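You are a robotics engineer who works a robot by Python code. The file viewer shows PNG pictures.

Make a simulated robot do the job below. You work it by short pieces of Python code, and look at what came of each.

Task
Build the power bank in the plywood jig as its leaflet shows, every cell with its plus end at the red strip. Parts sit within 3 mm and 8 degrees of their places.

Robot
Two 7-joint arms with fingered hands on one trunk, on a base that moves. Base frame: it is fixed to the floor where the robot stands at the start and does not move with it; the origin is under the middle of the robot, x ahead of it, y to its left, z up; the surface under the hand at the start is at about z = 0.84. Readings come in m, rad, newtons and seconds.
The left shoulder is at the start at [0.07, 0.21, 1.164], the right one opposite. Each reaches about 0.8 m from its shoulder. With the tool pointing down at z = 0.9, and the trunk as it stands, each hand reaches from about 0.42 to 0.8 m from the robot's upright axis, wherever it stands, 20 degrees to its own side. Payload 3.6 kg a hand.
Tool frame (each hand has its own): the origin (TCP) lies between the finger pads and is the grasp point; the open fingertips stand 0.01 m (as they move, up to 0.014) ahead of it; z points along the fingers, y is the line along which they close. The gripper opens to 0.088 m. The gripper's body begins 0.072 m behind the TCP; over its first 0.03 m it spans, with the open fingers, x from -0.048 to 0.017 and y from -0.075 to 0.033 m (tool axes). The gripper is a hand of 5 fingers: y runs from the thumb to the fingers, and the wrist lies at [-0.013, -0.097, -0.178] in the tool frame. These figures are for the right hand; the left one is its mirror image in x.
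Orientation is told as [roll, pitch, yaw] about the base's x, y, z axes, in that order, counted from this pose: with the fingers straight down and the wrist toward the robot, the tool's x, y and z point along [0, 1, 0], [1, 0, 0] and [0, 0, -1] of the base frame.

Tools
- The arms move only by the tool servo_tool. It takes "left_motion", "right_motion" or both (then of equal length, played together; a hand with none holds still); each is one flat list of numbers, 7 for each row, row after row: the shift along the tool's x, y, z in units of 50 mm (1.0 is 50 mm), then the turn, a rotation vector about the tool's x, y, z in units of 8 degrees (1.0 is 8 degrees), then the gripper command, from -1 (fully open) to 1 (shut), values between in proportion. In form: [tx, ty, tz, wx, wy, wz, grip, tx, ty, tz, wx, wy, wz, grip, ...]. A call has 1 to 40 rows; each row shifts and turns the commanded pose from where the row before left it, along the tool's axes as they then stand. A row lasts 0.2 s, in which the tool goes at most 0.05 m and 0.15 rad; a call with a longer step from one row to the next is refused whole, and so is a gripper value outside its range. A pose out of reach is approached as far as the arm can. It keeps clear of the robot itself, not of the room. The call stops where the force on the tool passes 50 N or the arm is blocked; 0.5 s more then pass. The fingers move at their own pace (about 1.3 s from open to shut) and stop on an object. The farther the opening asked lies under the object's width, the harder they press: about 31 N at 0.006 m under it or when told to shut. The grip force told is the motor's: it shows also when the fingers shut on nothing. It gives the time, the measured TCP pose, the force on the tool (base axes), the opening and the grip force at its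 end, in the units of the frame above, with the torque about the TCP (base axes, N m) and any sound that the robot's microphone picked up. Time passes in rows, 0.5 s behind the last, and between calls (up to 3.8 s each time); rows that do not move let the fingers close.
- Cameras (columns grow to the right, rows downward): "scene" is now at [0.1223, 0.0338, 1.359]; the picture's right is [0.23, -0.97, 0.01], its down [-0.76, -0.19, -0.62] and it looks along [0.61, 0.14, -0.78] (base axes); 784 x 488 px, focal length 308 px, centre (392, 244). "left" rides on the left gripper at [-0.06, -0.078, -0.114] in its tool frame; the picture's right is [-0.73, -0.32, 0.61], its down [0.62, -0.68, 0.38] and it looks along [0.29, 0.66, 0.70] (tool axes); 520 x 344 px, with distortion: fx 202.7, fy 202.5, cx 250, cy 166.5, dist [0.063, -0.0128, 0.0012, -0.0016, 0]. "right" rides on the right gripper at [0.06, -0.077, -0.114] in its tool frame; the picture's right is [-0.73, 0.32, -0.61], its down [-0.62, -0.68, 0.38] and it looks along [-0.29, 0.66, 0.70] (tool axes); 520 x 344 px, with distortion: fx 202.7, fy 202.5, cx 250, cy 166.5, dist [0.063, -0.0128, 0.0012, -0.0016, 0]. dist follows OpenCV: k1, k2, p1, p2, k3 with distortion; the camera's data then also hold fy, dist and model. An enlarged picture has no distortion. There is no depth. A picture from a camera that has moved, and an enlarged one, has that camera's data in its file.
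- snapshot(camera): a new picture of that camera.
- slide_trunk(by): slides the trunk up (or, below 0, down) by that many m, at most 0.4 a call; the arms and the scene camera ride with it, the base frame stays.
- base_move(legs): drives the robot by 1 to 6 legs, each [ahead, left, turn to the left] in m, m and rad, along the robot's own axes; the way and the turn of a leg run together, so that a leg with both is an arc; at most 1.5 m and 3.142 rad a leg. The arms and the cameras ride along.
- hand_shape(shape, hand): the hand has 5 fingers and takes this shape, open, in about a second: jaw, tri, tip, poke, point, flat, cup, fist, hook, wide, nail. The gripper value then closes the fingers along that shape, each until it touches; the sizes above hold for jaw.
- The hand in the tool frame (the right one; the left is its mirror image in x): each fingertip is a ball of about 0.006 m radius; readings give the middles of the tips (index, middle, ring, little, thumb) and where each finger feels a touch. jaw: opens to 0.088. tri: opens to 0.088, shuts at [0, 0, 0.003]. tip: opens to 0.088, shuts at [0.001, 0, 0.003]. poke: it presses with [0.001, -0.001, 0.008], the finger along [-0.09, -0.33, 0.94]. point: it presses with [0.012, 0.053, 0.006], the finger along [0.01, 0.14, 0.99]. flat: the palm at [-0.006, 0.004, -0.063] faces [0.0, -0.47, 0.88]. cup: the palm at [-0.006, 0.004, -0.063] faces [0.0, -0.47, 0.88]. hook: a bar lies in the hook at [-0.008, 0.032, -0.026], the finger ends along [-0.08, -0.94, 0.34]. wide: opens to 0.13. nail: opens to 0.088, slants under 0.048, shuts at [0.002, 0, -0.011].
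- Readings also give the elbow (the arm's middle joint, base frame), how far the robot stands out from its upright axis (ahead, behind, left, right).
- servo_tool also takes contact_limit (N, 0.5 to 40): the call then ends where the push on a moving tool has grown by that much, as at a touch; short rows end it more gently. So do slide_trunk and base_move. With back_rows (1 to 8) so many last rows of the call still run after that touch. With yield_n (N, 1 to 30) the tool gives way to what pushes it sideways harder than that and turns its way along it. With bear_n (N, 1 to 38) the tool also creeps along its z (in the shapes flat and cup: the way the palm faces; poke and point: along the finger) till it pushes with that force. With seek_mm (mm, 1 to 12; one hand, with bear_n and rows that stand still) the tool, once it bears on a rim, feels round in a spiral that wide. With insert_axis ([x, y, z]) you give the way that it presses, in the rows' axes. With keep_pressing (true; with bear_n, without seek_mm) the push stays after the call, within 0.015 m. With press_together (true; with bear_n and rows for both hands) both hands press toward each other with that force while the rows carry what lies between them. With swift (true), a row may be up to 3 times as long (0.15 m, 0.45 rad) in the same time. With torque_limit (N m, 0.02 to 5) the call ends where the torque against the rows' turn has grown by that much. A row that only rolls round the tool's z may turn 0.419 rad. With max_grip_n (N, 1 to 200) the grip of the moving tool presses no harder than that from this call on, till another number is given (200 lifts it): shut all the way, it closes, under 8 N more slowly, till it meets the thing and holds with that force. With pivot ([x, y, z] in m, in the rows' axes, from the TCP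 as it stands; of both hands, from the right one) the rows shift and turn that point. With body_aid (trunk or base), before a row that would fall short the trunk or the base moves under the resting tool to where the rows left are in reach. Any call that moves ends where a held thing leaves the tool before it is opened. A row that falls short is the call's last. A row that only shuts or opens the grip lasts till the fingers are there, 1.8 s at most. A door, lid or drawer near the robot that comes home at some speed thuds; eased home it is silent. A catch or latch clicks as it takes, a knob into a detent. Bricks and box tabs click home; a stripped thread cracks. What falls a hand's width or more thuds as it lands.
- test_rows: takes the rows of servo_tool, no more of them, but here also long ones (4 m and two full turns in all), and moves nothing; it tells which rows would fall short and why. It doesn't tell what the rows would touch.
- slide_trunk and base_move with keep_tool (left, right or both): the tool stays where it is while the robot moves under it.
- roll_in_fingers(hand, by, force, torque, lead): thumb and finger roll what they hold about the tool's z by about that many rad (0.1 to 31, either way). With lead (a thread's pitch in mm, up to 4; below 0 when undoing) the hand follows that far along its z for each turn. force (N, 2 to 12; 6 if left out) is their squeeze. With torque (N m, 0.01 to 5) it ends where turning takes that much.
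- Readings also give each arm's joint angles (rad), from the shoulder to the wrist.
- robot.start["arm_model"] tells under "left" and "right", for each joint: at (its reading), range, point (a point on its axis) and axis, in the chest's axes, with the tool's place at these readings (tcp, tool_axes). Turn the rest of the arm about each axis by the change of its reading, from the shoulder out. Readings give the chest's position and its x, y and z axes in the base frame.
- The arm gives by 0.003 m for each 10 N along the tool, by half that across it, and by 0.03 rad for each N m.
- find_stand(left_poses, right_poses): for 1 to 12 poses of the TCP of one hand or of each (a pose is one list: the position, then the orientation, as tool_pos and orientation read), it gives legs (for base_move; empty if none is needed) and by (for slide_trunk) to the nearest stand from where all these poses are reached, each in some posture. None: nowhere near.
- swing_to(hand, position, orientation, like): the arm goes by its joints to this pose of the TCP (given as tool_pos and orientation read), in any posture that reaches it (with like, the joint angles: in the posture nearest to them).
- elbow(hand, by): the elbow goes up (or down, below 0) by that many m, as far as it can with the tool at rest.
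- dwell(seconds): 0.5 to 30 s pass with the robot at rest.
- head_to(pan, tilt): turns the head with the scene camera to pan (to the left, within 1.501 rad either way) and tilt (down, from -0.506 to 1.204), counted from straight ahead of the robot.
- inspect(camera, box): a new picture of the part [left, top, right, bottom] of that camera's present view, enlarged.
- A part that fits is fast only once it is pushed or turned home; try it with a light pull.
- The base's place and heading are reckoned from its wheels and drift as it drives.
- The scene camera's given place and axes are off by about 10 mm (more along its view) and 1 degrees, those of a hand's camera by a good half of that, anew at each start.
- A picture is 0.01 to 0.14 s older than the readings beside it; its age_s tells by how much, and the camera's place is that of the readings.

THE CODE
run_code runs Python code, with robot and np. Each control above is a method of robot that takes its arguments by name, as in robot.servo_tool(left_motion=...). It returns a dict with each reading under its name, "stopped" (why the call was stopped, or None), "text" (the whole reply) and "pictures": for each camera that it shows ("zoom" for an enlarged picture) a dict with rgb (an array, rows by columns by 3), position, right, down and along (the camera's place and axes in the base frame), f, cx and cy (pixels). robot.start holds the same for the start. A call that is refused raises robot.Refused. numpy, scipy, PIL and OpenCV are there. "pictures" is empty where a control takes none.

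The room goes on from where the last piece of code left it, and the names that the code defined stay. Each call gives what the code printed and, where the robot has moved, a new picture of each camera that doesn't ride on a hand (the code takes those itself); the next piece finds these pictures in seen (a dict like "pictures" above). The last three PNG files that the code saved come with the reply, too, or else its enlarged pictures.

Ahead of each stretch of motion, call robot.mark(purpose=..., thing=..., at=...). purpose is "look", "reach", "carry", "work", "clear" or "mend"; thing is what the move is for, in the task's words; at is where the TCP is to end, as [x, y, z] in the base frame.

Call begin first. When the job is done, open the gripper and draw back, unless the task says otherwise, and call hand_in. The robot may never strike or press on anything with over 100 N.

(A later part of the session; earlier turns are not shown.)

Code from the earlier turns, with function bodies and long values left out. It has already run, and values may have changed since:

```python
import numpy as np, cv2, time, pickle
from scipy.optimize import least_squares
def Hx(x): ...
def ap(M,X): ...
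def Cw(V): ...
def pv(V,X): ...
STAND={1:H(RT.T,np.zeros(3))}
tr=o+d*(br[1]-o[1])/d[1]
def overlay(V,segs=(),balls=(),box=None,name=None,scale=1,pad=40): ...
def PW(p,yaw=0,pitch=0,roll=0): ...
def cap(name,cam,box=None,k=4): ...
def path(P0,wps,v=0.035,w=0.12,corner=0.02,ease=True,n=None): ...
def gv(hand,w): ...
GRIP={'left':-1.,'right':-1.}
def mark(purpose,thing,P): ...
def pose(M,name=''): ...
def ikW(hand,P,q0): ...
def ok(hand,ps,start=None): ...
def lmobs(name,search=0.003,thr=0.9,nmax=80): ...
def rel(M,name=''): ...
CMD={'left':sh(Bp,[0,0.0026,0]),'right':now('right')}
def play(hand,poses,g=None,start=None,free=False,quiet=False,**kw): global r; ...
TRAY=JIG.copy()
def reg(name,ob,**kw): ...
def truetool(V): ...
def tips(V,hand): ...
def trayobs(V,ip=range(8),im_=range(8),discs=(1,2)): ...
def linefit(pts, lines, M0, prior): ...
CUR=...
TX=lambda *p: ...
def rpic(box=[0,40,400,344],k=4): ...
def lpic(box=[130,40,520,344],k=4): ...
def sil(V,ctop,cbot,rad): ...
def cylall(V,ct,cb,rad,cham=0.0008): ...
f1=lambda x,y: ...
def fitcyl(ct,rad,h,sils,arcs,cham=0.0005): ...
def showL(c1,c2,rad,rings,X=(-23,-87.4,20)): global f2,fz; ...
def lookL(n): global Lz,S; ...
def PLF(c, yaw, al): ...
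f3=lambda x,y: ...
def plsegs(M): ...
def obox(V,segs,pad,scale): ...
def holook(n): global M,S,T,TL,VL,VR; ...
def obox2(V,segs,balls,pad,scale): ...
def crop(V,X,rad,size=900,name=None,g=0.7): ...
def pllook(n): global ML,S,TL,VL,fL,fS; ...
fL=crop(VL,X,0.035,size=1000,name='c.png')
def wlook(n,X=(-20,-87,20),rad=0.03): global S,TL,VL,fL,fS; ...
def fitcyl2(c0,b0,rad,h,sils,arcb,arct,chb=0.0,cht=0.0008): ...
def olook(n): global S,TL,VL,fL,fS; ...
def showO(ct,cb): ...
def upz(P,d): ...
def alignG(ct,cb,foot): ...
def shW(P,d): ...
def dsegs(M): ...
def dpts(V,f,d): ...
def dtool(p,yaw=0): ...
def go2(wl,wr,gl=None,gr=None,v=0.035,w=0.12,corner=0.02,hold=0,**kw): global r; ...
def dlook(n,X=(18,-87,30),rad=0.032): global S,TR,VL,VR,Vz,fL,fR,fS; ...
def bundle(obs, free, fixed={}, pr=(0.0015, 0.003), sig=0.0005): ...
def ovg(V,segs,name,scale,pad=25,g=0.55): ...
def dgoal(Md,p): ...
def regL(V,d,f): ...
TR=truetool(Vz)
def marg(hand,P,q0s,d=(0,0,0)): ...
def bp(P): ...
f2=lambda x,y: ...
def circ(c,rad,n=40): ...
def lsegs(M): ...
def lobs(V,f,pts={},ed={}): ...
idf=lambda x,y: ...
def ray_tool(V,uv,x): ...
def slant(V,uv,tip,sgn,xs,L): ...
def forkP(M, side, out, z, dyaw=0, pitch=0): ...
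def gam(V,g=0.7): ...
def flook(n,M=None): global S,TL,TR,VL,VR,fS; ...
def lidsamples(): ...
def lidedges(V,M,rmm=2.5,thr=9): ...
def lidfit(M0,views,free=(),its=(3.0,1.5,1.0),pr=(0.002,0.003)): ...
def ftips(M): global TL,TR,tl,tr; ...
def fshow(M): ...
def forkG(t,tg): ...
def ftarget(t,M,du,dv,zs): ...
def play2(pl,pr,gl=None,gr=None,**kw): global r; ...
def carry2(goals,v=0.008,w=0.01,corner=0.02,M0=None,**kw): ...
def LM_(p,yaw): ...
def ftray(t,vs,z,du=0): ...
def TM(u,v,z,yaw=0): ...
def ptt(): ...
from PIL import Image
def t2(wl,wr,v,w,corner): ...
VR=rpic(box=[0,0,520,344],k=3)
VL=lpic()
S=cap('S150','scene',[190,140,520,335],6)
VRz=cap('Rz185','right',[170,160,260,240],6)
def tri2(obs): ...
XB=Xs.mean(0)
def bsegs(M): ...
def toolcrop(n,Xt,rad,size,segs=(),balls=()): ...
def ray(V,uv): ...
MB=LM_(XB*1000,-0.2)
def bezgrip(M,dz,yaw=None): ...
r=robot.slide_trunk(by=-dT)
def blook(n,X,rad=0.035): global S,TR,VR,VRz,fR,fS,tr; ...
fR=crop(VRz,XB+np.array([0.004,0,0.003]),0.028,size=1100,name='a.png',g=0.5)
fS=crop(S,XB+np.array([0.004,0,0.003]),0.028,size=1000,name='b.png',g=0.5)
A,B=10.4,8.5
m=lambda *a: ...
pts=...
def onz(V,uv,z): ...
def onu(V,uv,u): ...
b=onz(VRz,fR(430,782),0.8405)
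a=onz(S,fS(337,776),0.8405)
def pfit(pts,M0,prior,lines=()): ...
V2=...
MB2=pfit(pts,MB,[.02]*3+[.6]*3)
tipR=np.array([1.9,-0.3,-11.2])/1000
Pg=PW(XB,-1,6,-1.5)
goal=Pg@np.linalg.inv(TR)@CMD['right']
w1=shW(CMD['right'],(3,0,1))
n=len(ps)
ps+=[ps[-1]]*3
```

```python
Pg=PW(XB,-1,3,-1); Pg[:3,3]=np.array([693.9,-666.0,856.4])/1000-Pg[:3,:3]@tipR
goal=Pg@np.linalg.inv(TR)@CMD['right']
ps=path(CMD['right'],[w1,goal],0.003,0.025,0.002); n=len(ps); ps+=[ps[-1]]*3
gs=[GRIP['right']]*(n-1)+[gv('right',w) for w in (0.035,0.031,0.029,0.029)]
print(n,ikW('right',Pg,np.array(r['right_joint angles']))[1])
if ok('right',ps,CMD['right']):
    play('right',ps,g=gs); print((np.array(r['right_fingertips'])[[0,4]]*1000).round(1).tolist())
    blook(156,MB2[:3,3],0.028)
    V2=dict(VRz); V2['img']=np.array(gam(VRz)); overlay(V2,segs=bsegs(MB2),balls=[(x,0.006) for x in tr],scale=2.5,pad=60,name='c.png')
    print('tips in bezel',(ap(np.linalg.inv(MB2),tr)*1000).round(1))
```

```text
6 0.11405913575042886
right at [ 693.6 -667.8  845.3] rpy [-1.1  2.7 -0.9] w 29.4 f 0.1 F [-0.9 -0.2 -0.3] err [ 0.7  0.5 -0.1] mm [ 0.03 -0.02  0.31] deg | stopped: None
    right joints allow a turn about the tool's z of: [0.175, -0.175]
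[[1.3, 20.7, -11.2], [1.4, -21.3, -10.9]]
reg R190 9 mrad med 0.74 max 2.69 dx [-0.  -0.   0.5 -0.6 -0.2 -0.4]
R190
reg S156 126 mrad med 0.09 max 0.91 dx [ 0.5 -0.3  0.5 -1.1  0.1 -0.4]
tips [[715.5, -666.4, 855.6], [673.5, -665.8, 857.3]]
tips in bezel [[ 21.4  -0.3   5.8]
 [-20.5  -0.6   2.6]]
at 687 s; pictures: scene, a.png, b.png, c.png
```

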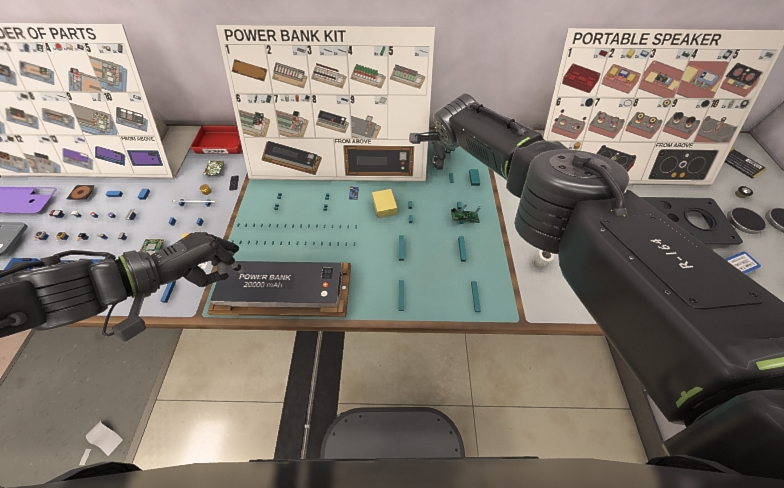

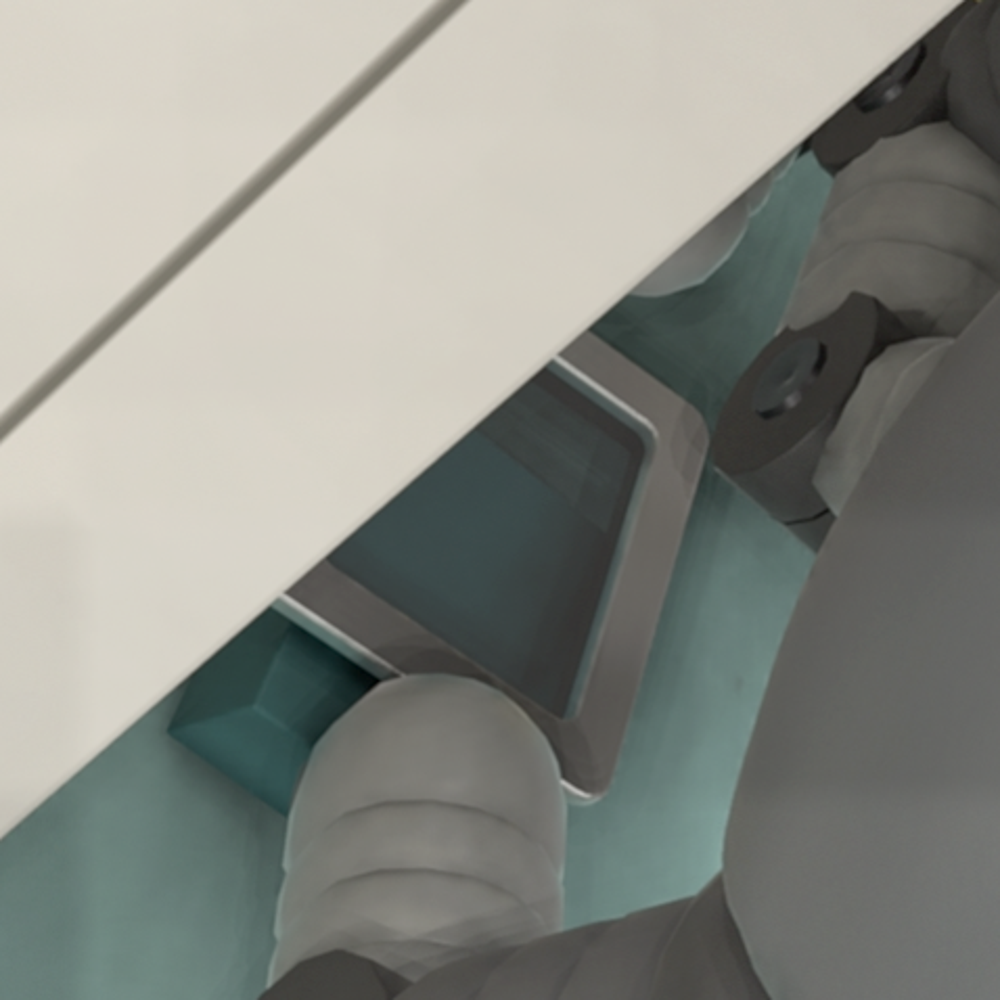

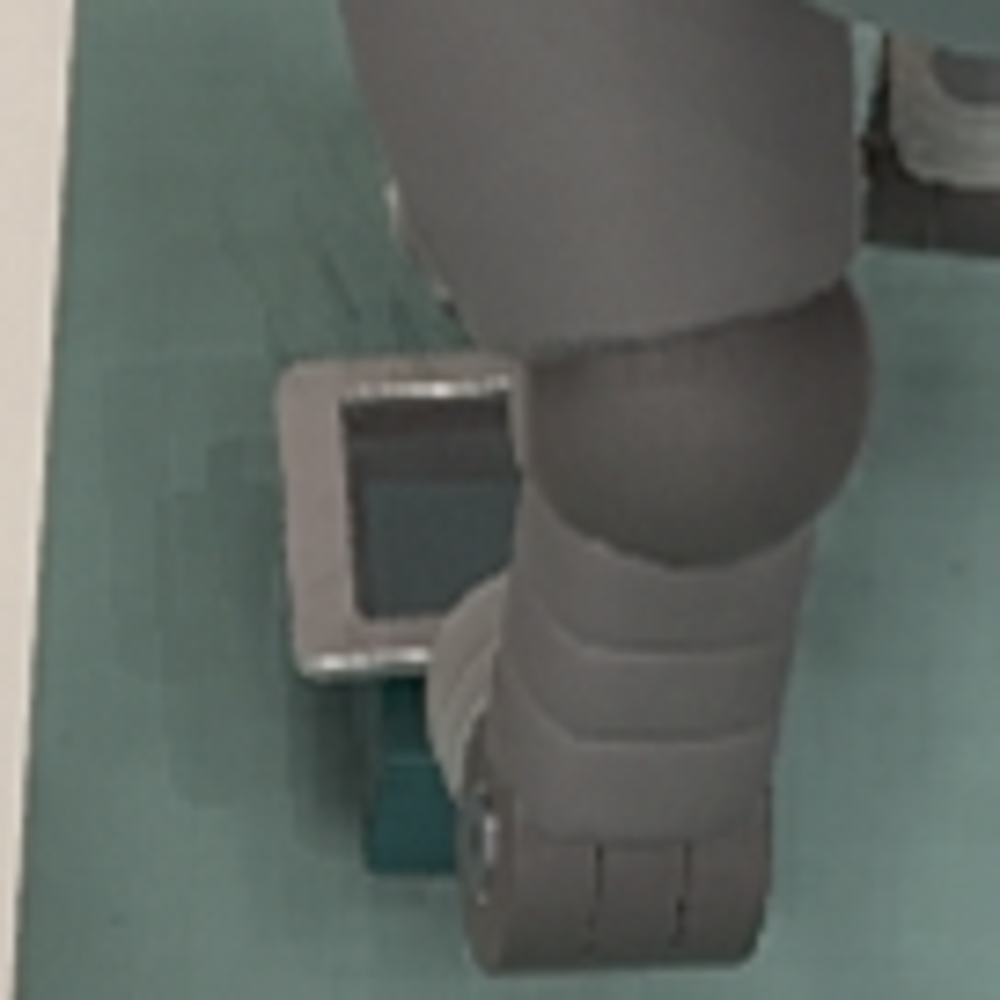

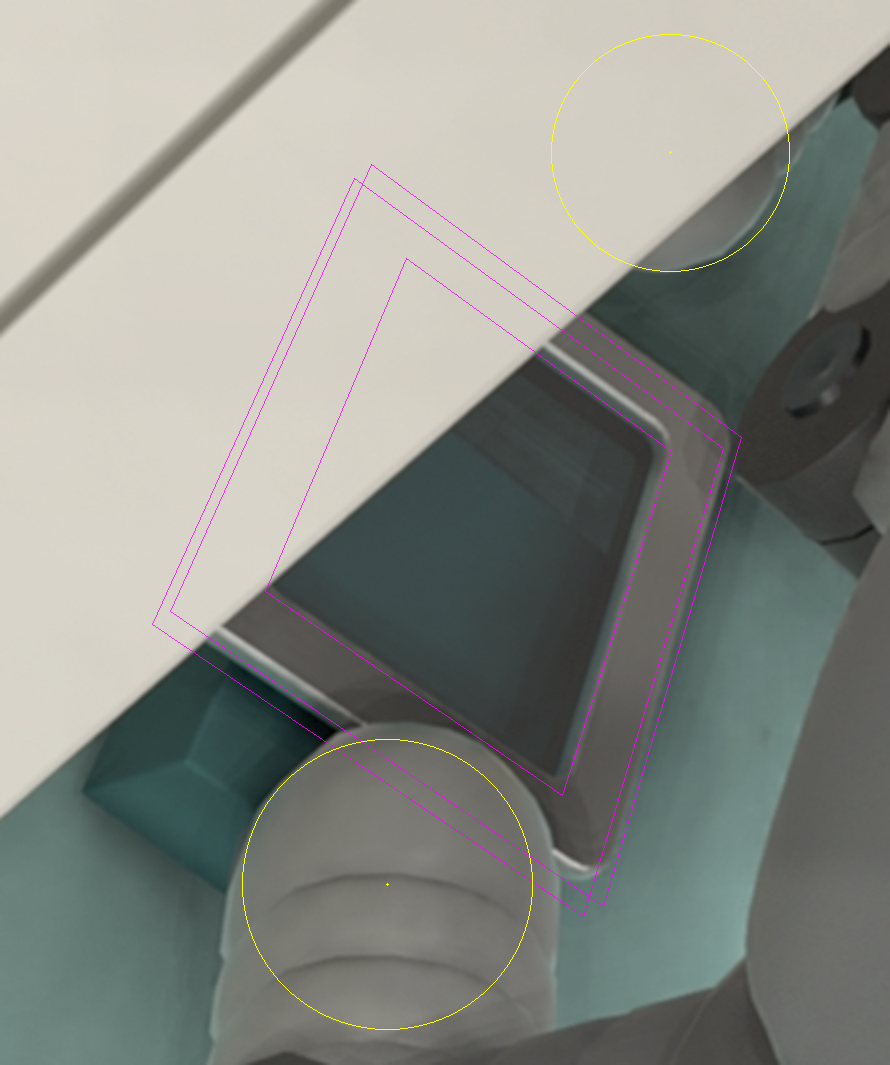

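```python
goal=shW(CMD['right'],(-1.8,0,-0.3))
ws=[29,29,25.5,25.5,22,22,18.5,18.5,18.5]
play('right',[goal]*len(ws),g=[gv('right',w/1000) for w in ws],max_grip_n=4); print((np.array(r['right_fingertips'])[[0,4]]*1000).round(1).tolist())
blook(157,MB2[:3,3],0.028)
V2=dict(VRz); V2['img']=np.array(gam(VRz)); overlay(V2,segs=bsegs(MB2),balls=[(x,0.006) for x in tr],scale=2.5,pad=60,name='c.png')
print('tips in bezel',(ap(np.linalg.inv(MB2),tr)*1000).round(1))
```

```text
right at [ 692.2 -667.7  845.1] rpy [-1.1  2.7 -0.9] w 23.3 f 4.0 F [ 1.9 -1.6  1.7] err [ 1.   0.6 -0. ] mm [ 0.03 -0.02  0.31] deg | stopped: None
    right_touch: [[-0.0013, 0.0142, -0.0057], -, -, -, [0.0011, -0.0141, -0.008]]
    right joints allow a turn about the tool's z of: [0.175, -0.175]
[[1.9, 18.5, -10.7], [1.5, -18.5, -11.2]]
reg R191 9 mrad med 0.98 max 3.05 dx [ 0.1  1.1 -0.6 -0.9 -0.4 -0.7]
R191
reg S157 126 mrad med 0.09 max 1.01 dx [ 0.5 -0.3  0.3 -1.1  0.1 -0.3]
tips [[712.0, -667.1, 855.5], [675.0, -666.9, 857.9]]
tips in bezel [[ 17.9  -1.    5.2]
 [-19.   -1.8   3.2]]
at 690 s; pictures: scene, a.png, b.png, c.png
```

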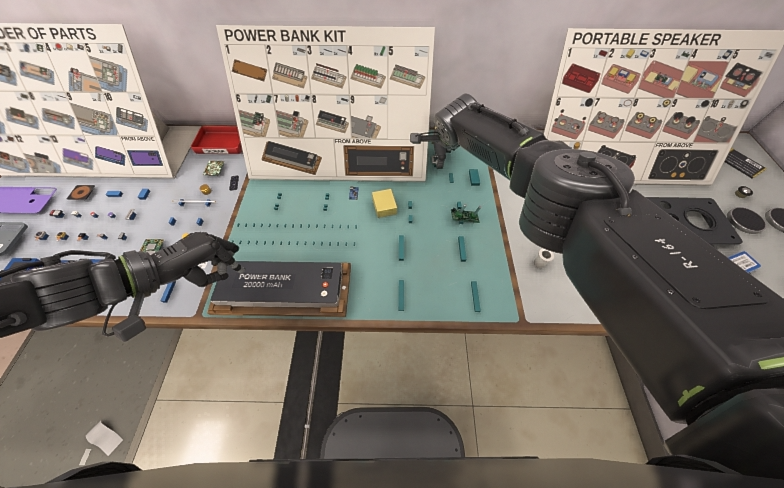

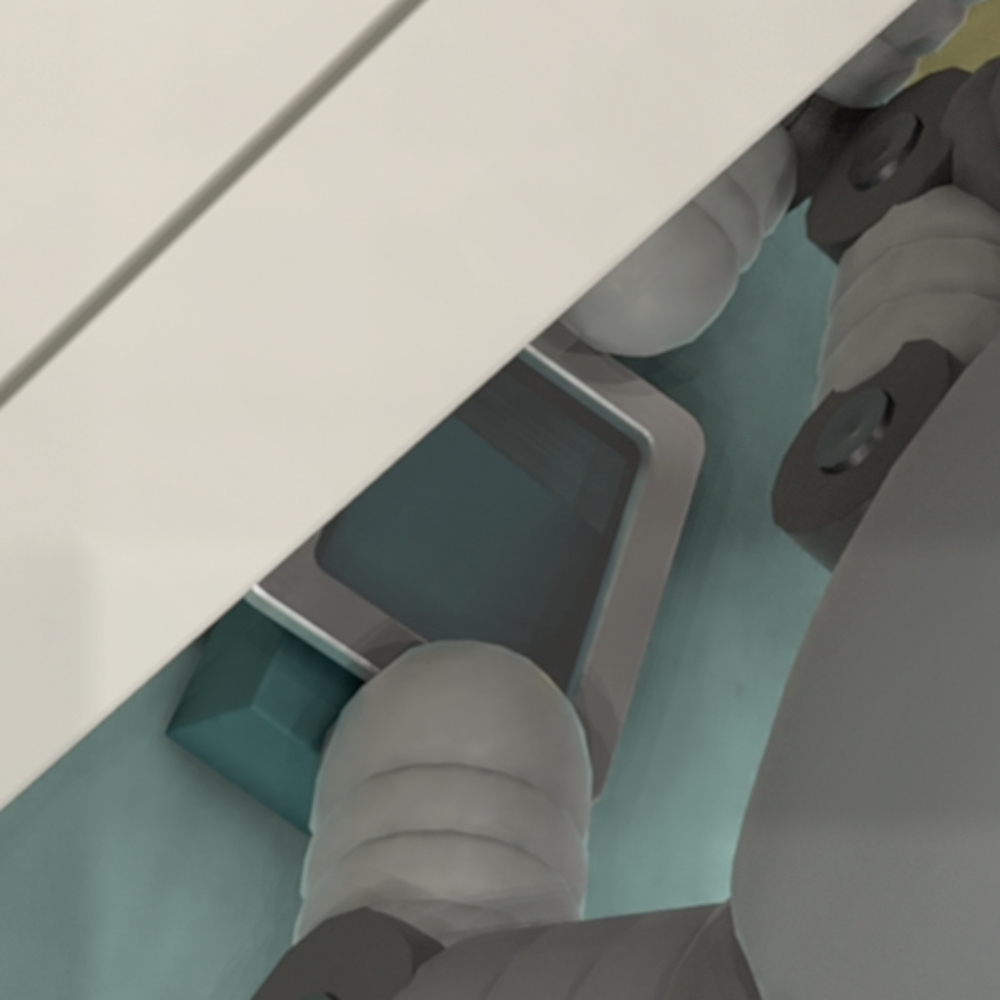

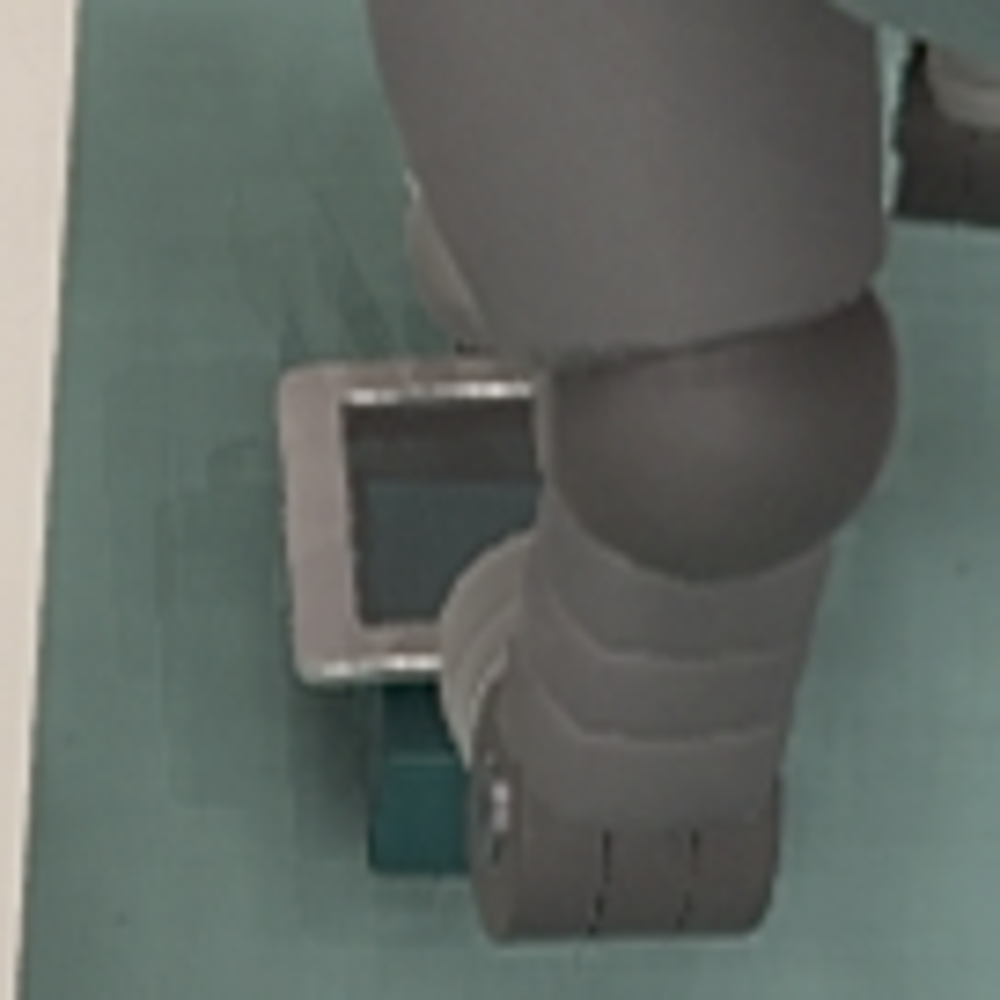

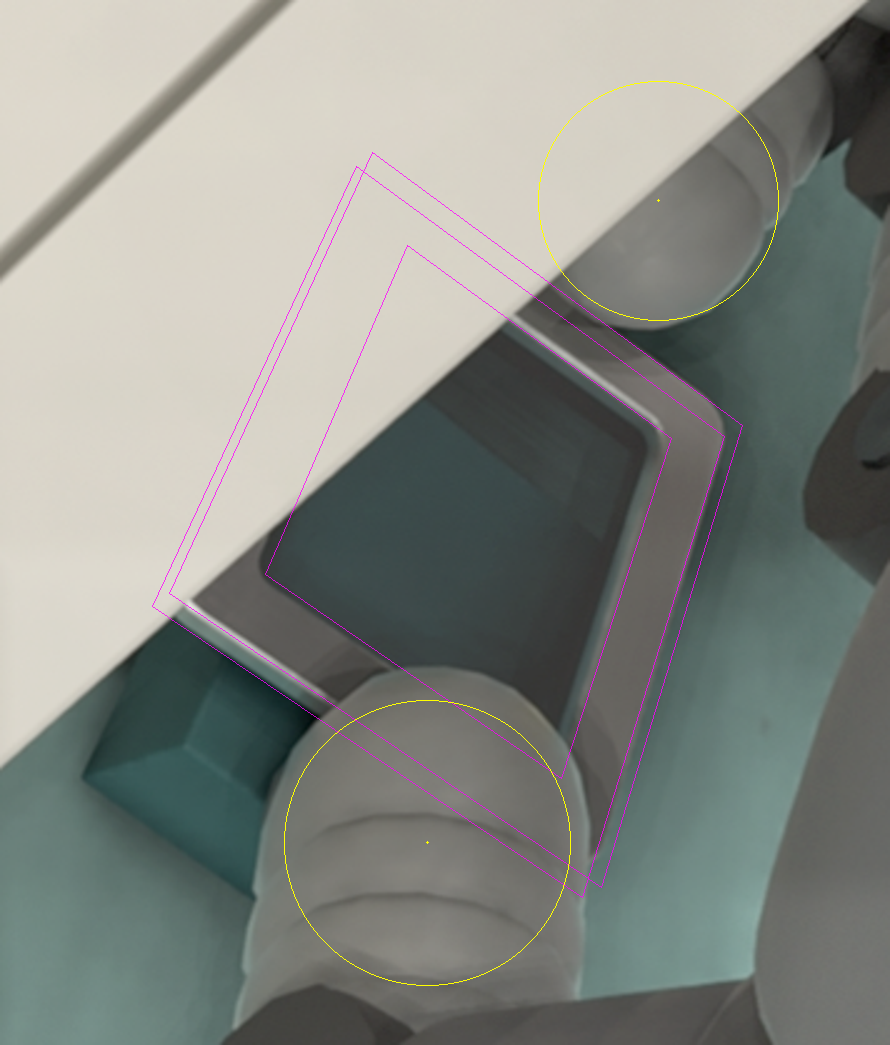

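```python
print([l for l in r['text'].split('\n') if l.startswith('right') or 'mean' in l])
Rw=STAND[CUR][:3,:3]; print(Rw@np.array(r['right_ft_force']),Rw@np.array(r['right_wrist_torque']))
Sf=cap('S157z','scene',[400,110,480,190],6); Image.fromarray(np.array(gam(Sf))).save('a.png')
VLz=cap('Lz157','left',[230,40,320,130],6); Image.fromarray(np.array(gam(VLz))).save('b.png')
```

```text
['left_mean force: [0.18, -0.15, -0.11]', 'right_tool_pos: [0.8658, -0.4105, 0.8442]', 'right_orientation: [-0.019, 0.047, 0.315]', 'right_ft_force: [2.3, -0.9, 1.7]', 'right_mean force: [0.29, -0.18, 0.68]', 'right_wrist_torque: [0.05, 0.02, 0.02]', 'right_width: 0.0233', 'right_finger_force: 4.0', 'right_shape: nail', 'right_fingertips: [[0.0019, 0.0185, -0.0107], [-0.0067, -0.0032, -0.0463], [-0.0208, -0.005, -0.0523], [-0.0308, -0.006, -0.057], [0.0015, -0.0185, -0.0112]]', 'right_touch: [[-0.0013, 0.0142, -0.0057], -, -, -, [0.0011, -0.0141, -0.008]]', 'right_joint angles: [1.257, 0.065, -1.602, 0.426, 1.121, -0.744, 0.614]', 'right_elbow: [0.5587, -0.6133, 1.1188]', "right joints allow a turn about the tool's z of: [0.175, -0.175]"]
[ 1.8824 -1.5976  1.7013] [0.0538 0.0027 0.02  ]
at 690 s; pictures: a.png, b.png
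```

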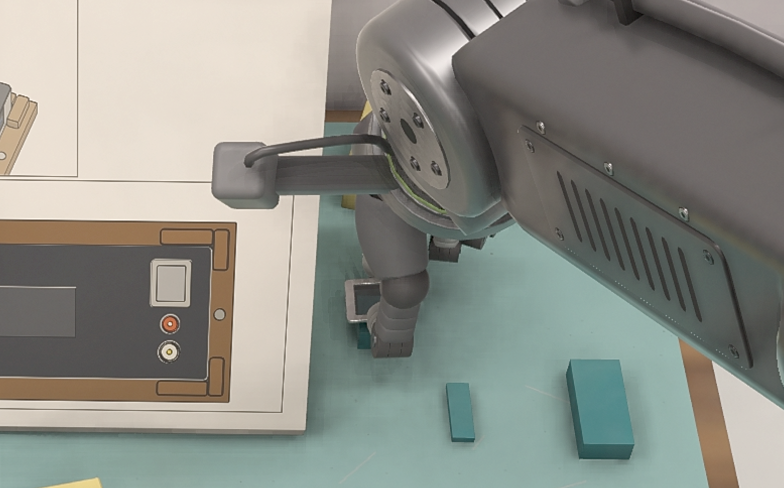

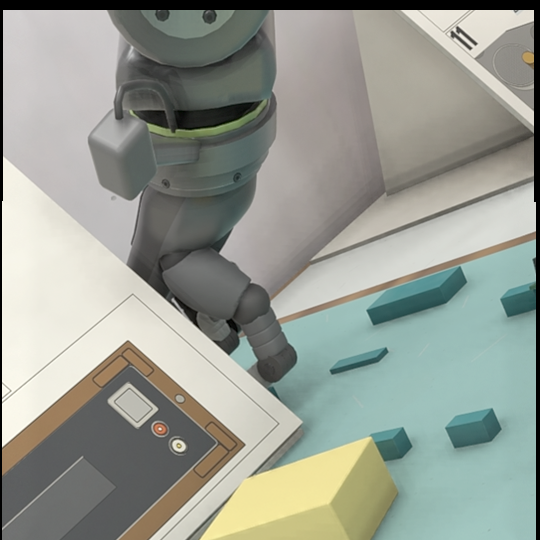

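```python
mark('carry','bezel',bezgrip(TM(17.4,-87.2,26.5),5))
C0=CMD['right'].copy()
play('right',[shW(C0,(-0.12*i,0,0.7*i)) for i in range(1,8)]); print((np.array(r['right_fingertips'])[[0,4]]*1000).round(1).tolist())
blook(158,MB2[:3,3]+np.array([0,0,0.003]),0.028)
```

```text
right at [ 690.6 -668.3  849.1] rpy [-1.1  2.7 -0.9] w 22.8 f 4.0 F [-0.2  0.4  0.2] err [ 0.3  0.  -0.9] mm [ 0.03 -0.02  0.31] deg | stopped: None
    right_touch: [[-0.0009, 0.0136, -0.0066], -, -, -, [0.0023, -0.0137, -0.0058]]
    right joints allow a turn about the tool's z of: [0.175, -0.349]
[[1.9, 16.8, -9.7], [2.0, -17.5, -10.9]]
reg R192 9 mrad med 1.16 max 2.92 dx [-0.3  1.4 -0.5 -0.7 -0.5 -0.1]
R192
reg S158 126 mrad med 0.09 max 1.19 dx [ 0.7  0.1  0.6 -0.5 -0.1 -0.4]
tips [[707.6, -666.6, 858.6], [673.4, -666.1, 861.5]]
at 691 s; pictures: scene, a.png, b.png
```

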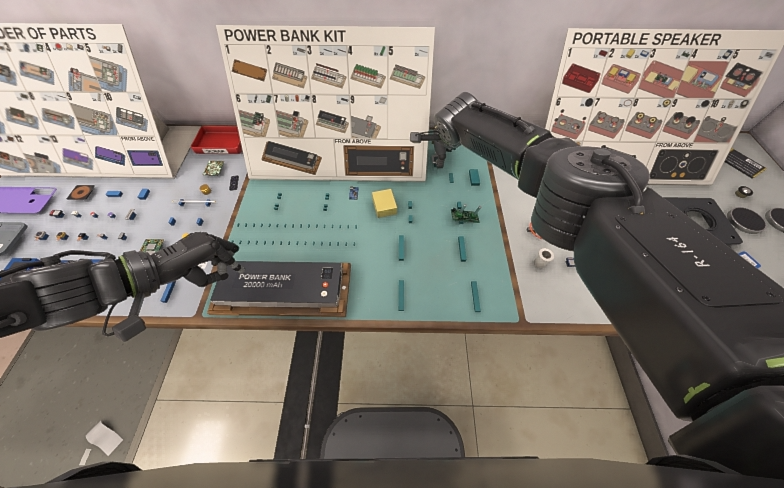

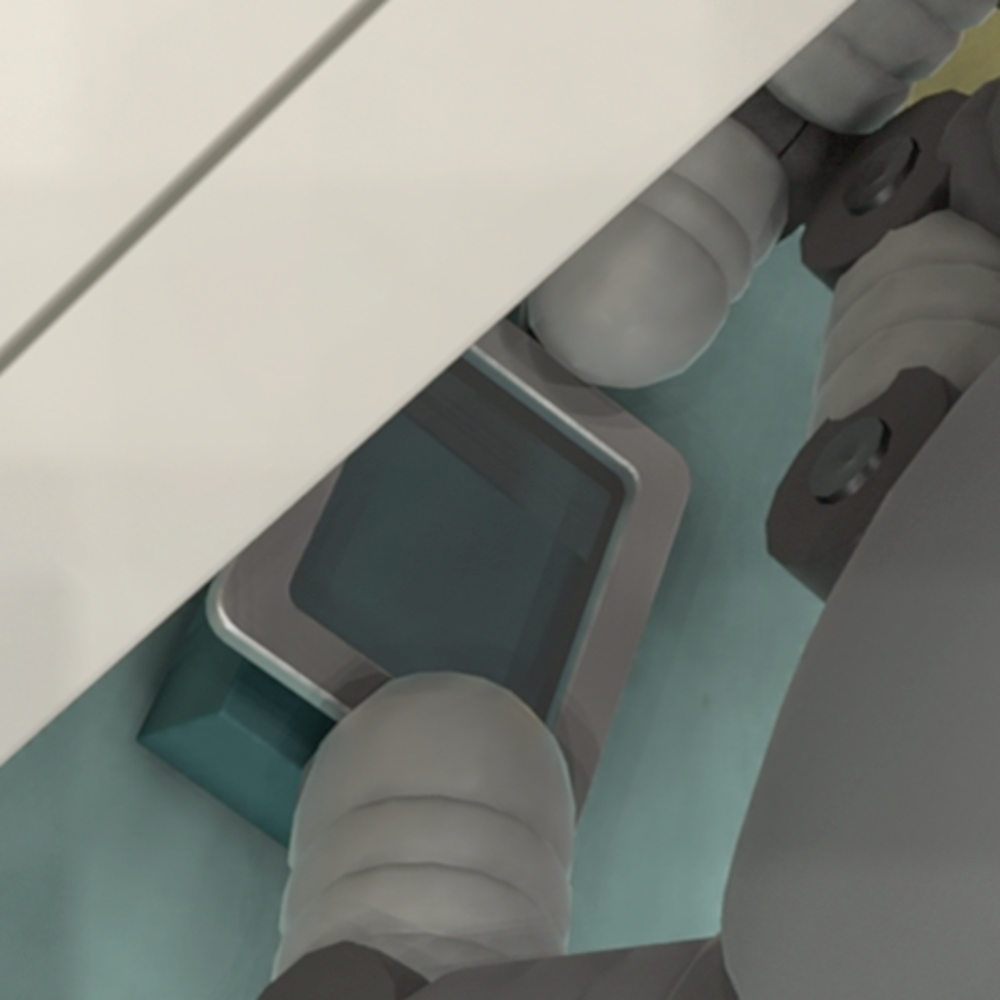

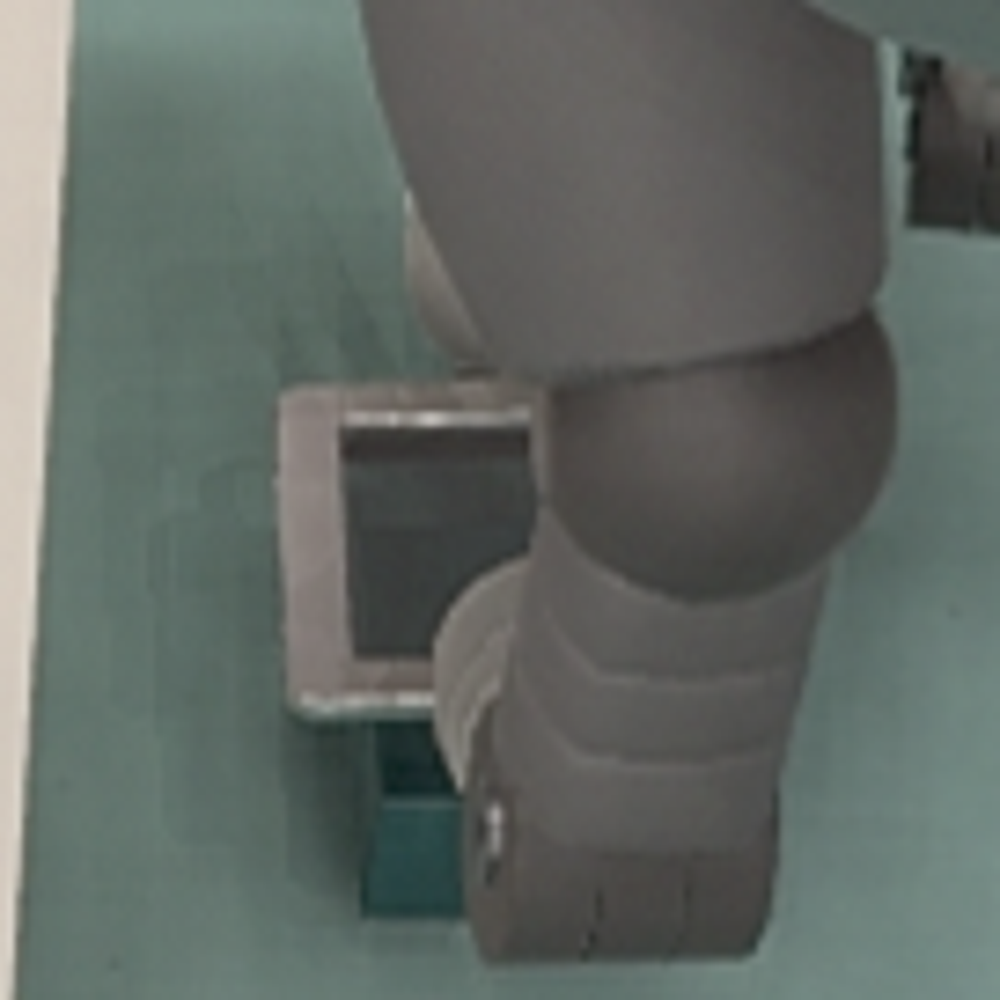

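```python
bz=np.array([1.8,0,-6.8])/1000   # bezel top centre in the tool frame, rough
def bzpose(p,yaw=0,pitch=0,roll=0):
    P=PW(np.array(p),yaw,pitch,roll); P[:3,3]=np.array(p)-P[:3,:3]@bz; return P
HOLE=np.array([17.4,-87.2])
Pend=bzpose(TX(HOLE[0],HOLE[1],37),-0.2)
wps=[shW(CMD['right'],(-6,-1,18)),bzpose((0.59,-0.666,0.898),0,0),bzpose((0.50,-0.58,0.900)),upz(Pend,0.012),Pend]
cl=ap(CMD['left'],m(-60,-78,-114)); cr=ap(Pend,m(60,-77,-114)); print(cl.round(3),cr.round(3),np.linalg.norm(cl-cr).round(3))
ps=path(CMD['right'],wps,0.022,0.05,0.015); print(len(ps))
if np.linalg.norm(cl-cr)>0.07 and ok('right',ps,CMD['right']):
    play('right',ps); print((np.array(r['right_fingertips'])[[0,4]]*1000).round(1).tolist())
    def hlook(n,X,rad=0.03):
        global VR,VRz,S,TR,tr,fR,fS,VL,VLz,fL
        VR=rpic(box=[0,0,400,344],k=3)
        VRz=cap('Rz%d'%n,'right',[180,140,300,260],6); VRz['dx']=VR['dx'].copy()
        S=cap('S%d'%n,'scene',[190,150,520,335],6); reg('S%d'%n,lmobs('S%d'%n)+trayobs(S,(),(),(1,2)))
        VL=lpic(); VLz=cap('Lz%d'%n,'left',[290,90,410,180],6); VLz['dx']=VL['dx'].copy()
        TR=truetool(VRz); tr=tips(VRz,'right')[[0,4]]; print('tips in tray',(ap(np.linalg.inv(TRAY),tr)*1000).round(1).tolist())
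        fR=crop(VRz,X,rad,size=1000,name='a.png'); fS=crop(S,X,rad,size=1000,name='b.png'); fL=crop(VLz,X,rad,size=1000,name='c.png')
    hlook(159,TX(17.4,-87.2,32))
```

```text
[ 0.23  -0.26   1.012] [ 0.289 -0.381  0.995] 0.136
22
right at [ 363.4 -441.2  883.3] rpy [0.1 0.1 0.3] w 18.2 f 0.0 F [-0.6 -0.2  0.7] err [-2.2  0.1  2.4] mm [0.11 0.08 0.52] deg | stopped: stopped in row 22 (right hand): the held thing left the tool; the commanded pose is now the measured one
    right joints allow a turn about the tool's z of: [0.524, -2.967]
    stopped in row 22 (right hand): the held thing left the tool; the commanded pose is now the measured one
[[1.5, 15.8, -10.1], [2.2, -16.3, -10.8]]
reg R193 61 mrad med 0.34 max 3.05 dx [-0.   0.4  0.4  0.4  0.1 -0.6]
R193
reg S159 68 mrad med 0.10 max 0.91 dx [ 0.6  0.   0.4 -0.5  0.  -0.7]
reg L194 103 mrad med 0.19 max 2.39 dx [ 0.3  0.   0.7 -1.   1.6  1.1]
L194
tips in tray [[32.3, -89.1, 42.5], [0.2, -88.6, 43.2]]
at 697 s; pictures: scene, a.png, b.png, c.png
```

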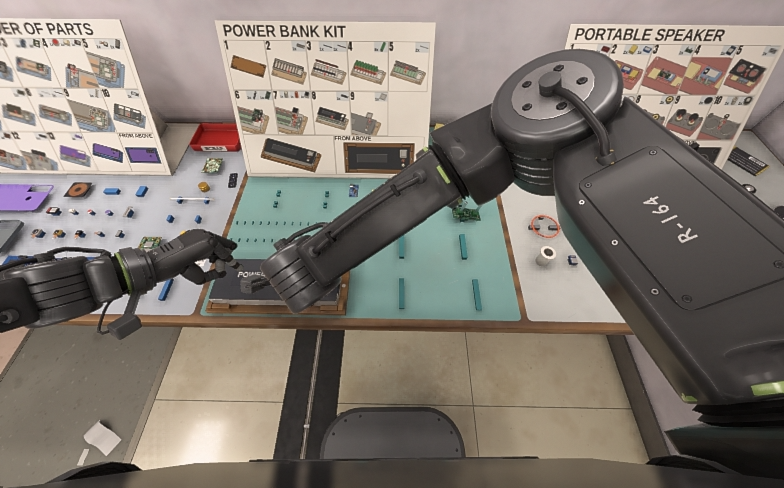

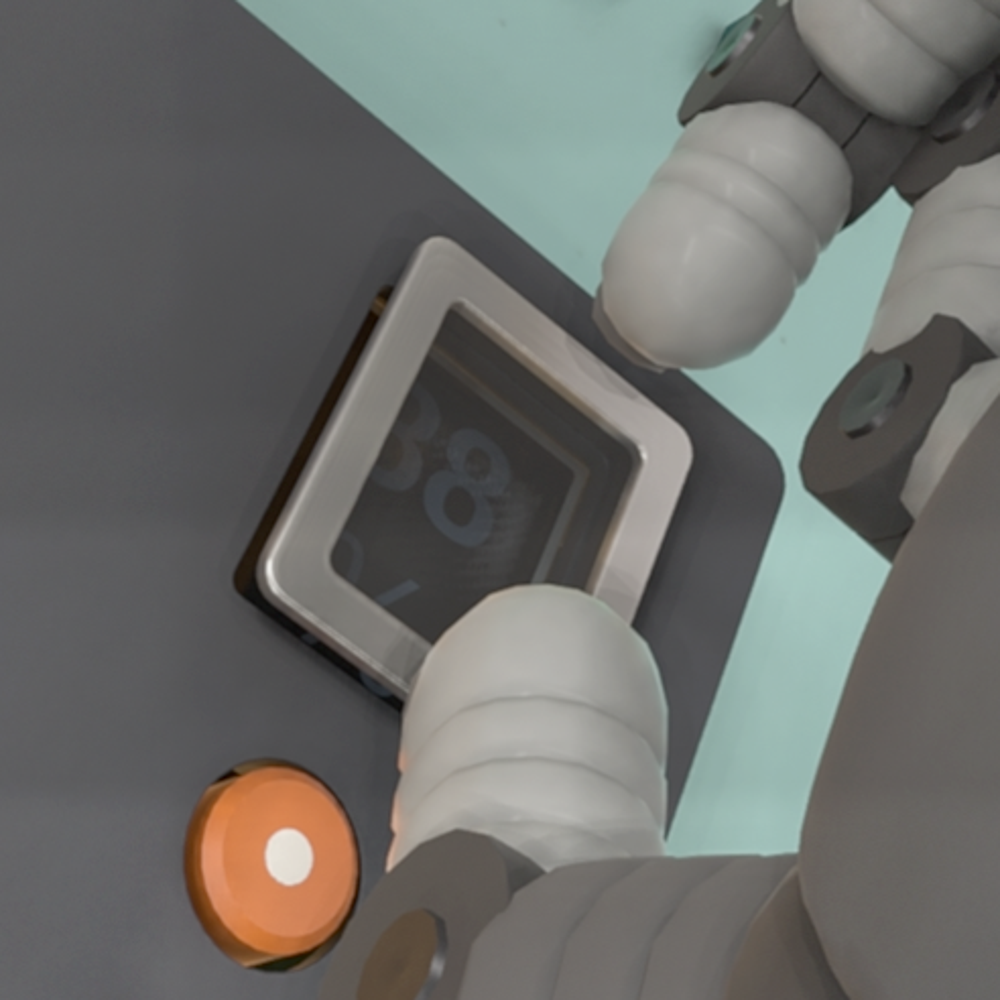

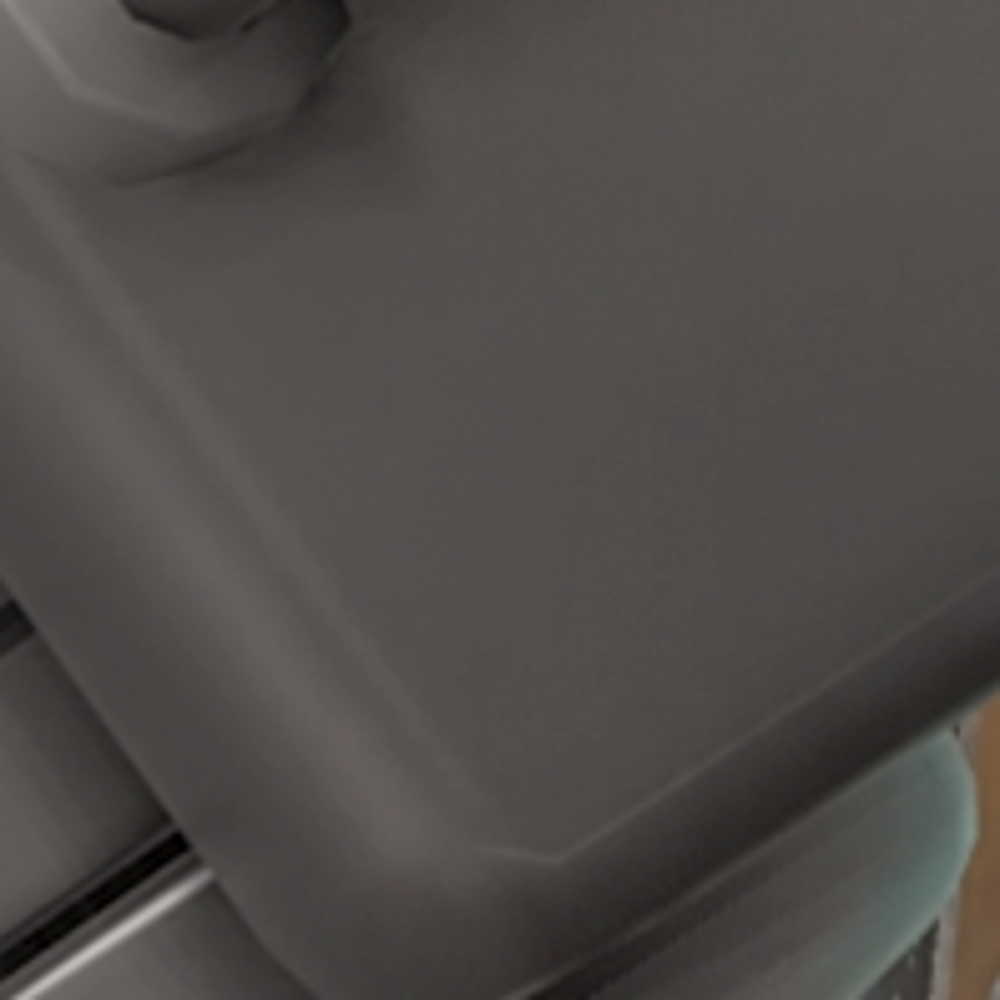

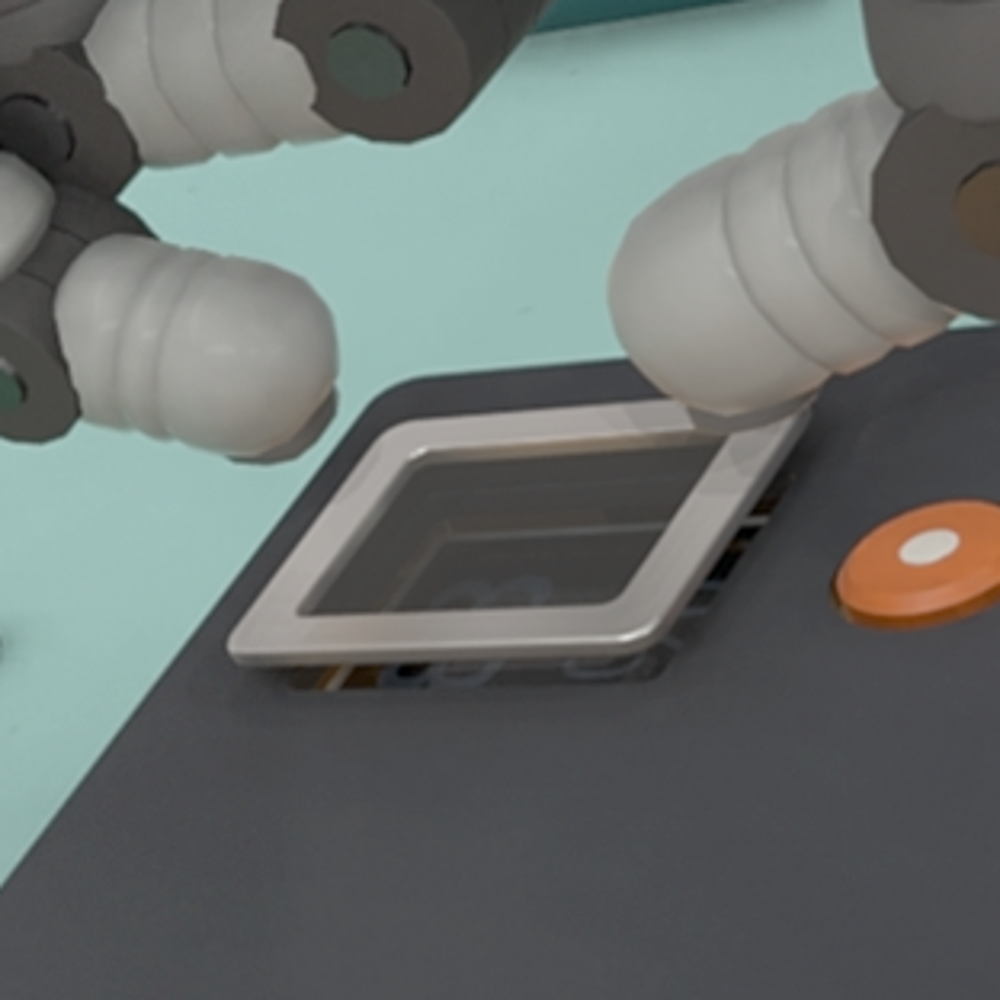

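```python
pts=[(VRz,m(A,B,0),fR(455,296)),(VRz,m(A,-B,0),fR(651,455)),(VRz,m(-A,B,0),fR(327,563)),(VLz,m(A,B,0),fL(294,614)),(VLz,m(A,-B,0),fL(415,449)),(VLz,m(-A,B,0),fL(623,603))]
MB3=pfit(pts,TM(19,-89,28),[.02]*3+[.6]*3); rel(MB3)
ML=lidfit(TM(-0.6,0,25),[VR,VL],free=[],its=(1.5,1)); rel(ML)
for nm,o in (('hole near-left',[(VRz,fR(229,585)),(VLz,fL(661,684))]),('hole far-left',[(VRz,fR(383,281)),(VLz,fL(281,690))]),('orange dot',[(VRz,fR(289,856)),(VLz,fL(929,547))])):
    s=least_squares(lambda X:np.concatenate([(pv(V,X)-uv)/V['K'][0,0]*1000 for V,uv in o]),TX(17,-87,25),x_scale=1e-3); print(nm,(ap(np.linalg.inv(TRAY),s.x)*1000).round(1),np.abs(s.fun).max().round(2))
def hsegs(M): return [ap(M,m(*[[17.95+a*11.85,-87.2+b*10.1,0] for a,b in ((1,1),(1,-1),(-1,-1),(-1,1),(1,1))]))]
for V,nm in ((VRz,'a.png'),(VLz,'b.png')):
    V2=dict(V); V2['img']=np.array(gam(V)); overlay(V2,segs=bsegs(MB3)[:2]+hsegs(ML),scale=2.5 if V is VRz else 4,pad=40,name=nm)
```

```text
res mm [-0.    0.11 -0.08 -0.02 -0.09  0.42 -0.15  0.02  0.03 -0.06 -0.38 -0.04]
 in tray [ 18.1 -88.1  30. ] rpy [ 0.34 -0.34  0.47]
lidfit n [61, 90] median res 0.12 mm []
 in tray [-0.3 -0.2 25.7] rpy [-0.1  -0.01 -0.11]
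hole near-left [  4.8 -76.1  26.9] 1.89
hole far-left [ 28.3 -75.9  27.1] 0.59
orange dot [ -6.9 -85.7  28.5] 1.32
at 697 s; pictures: a.png, b.png
```

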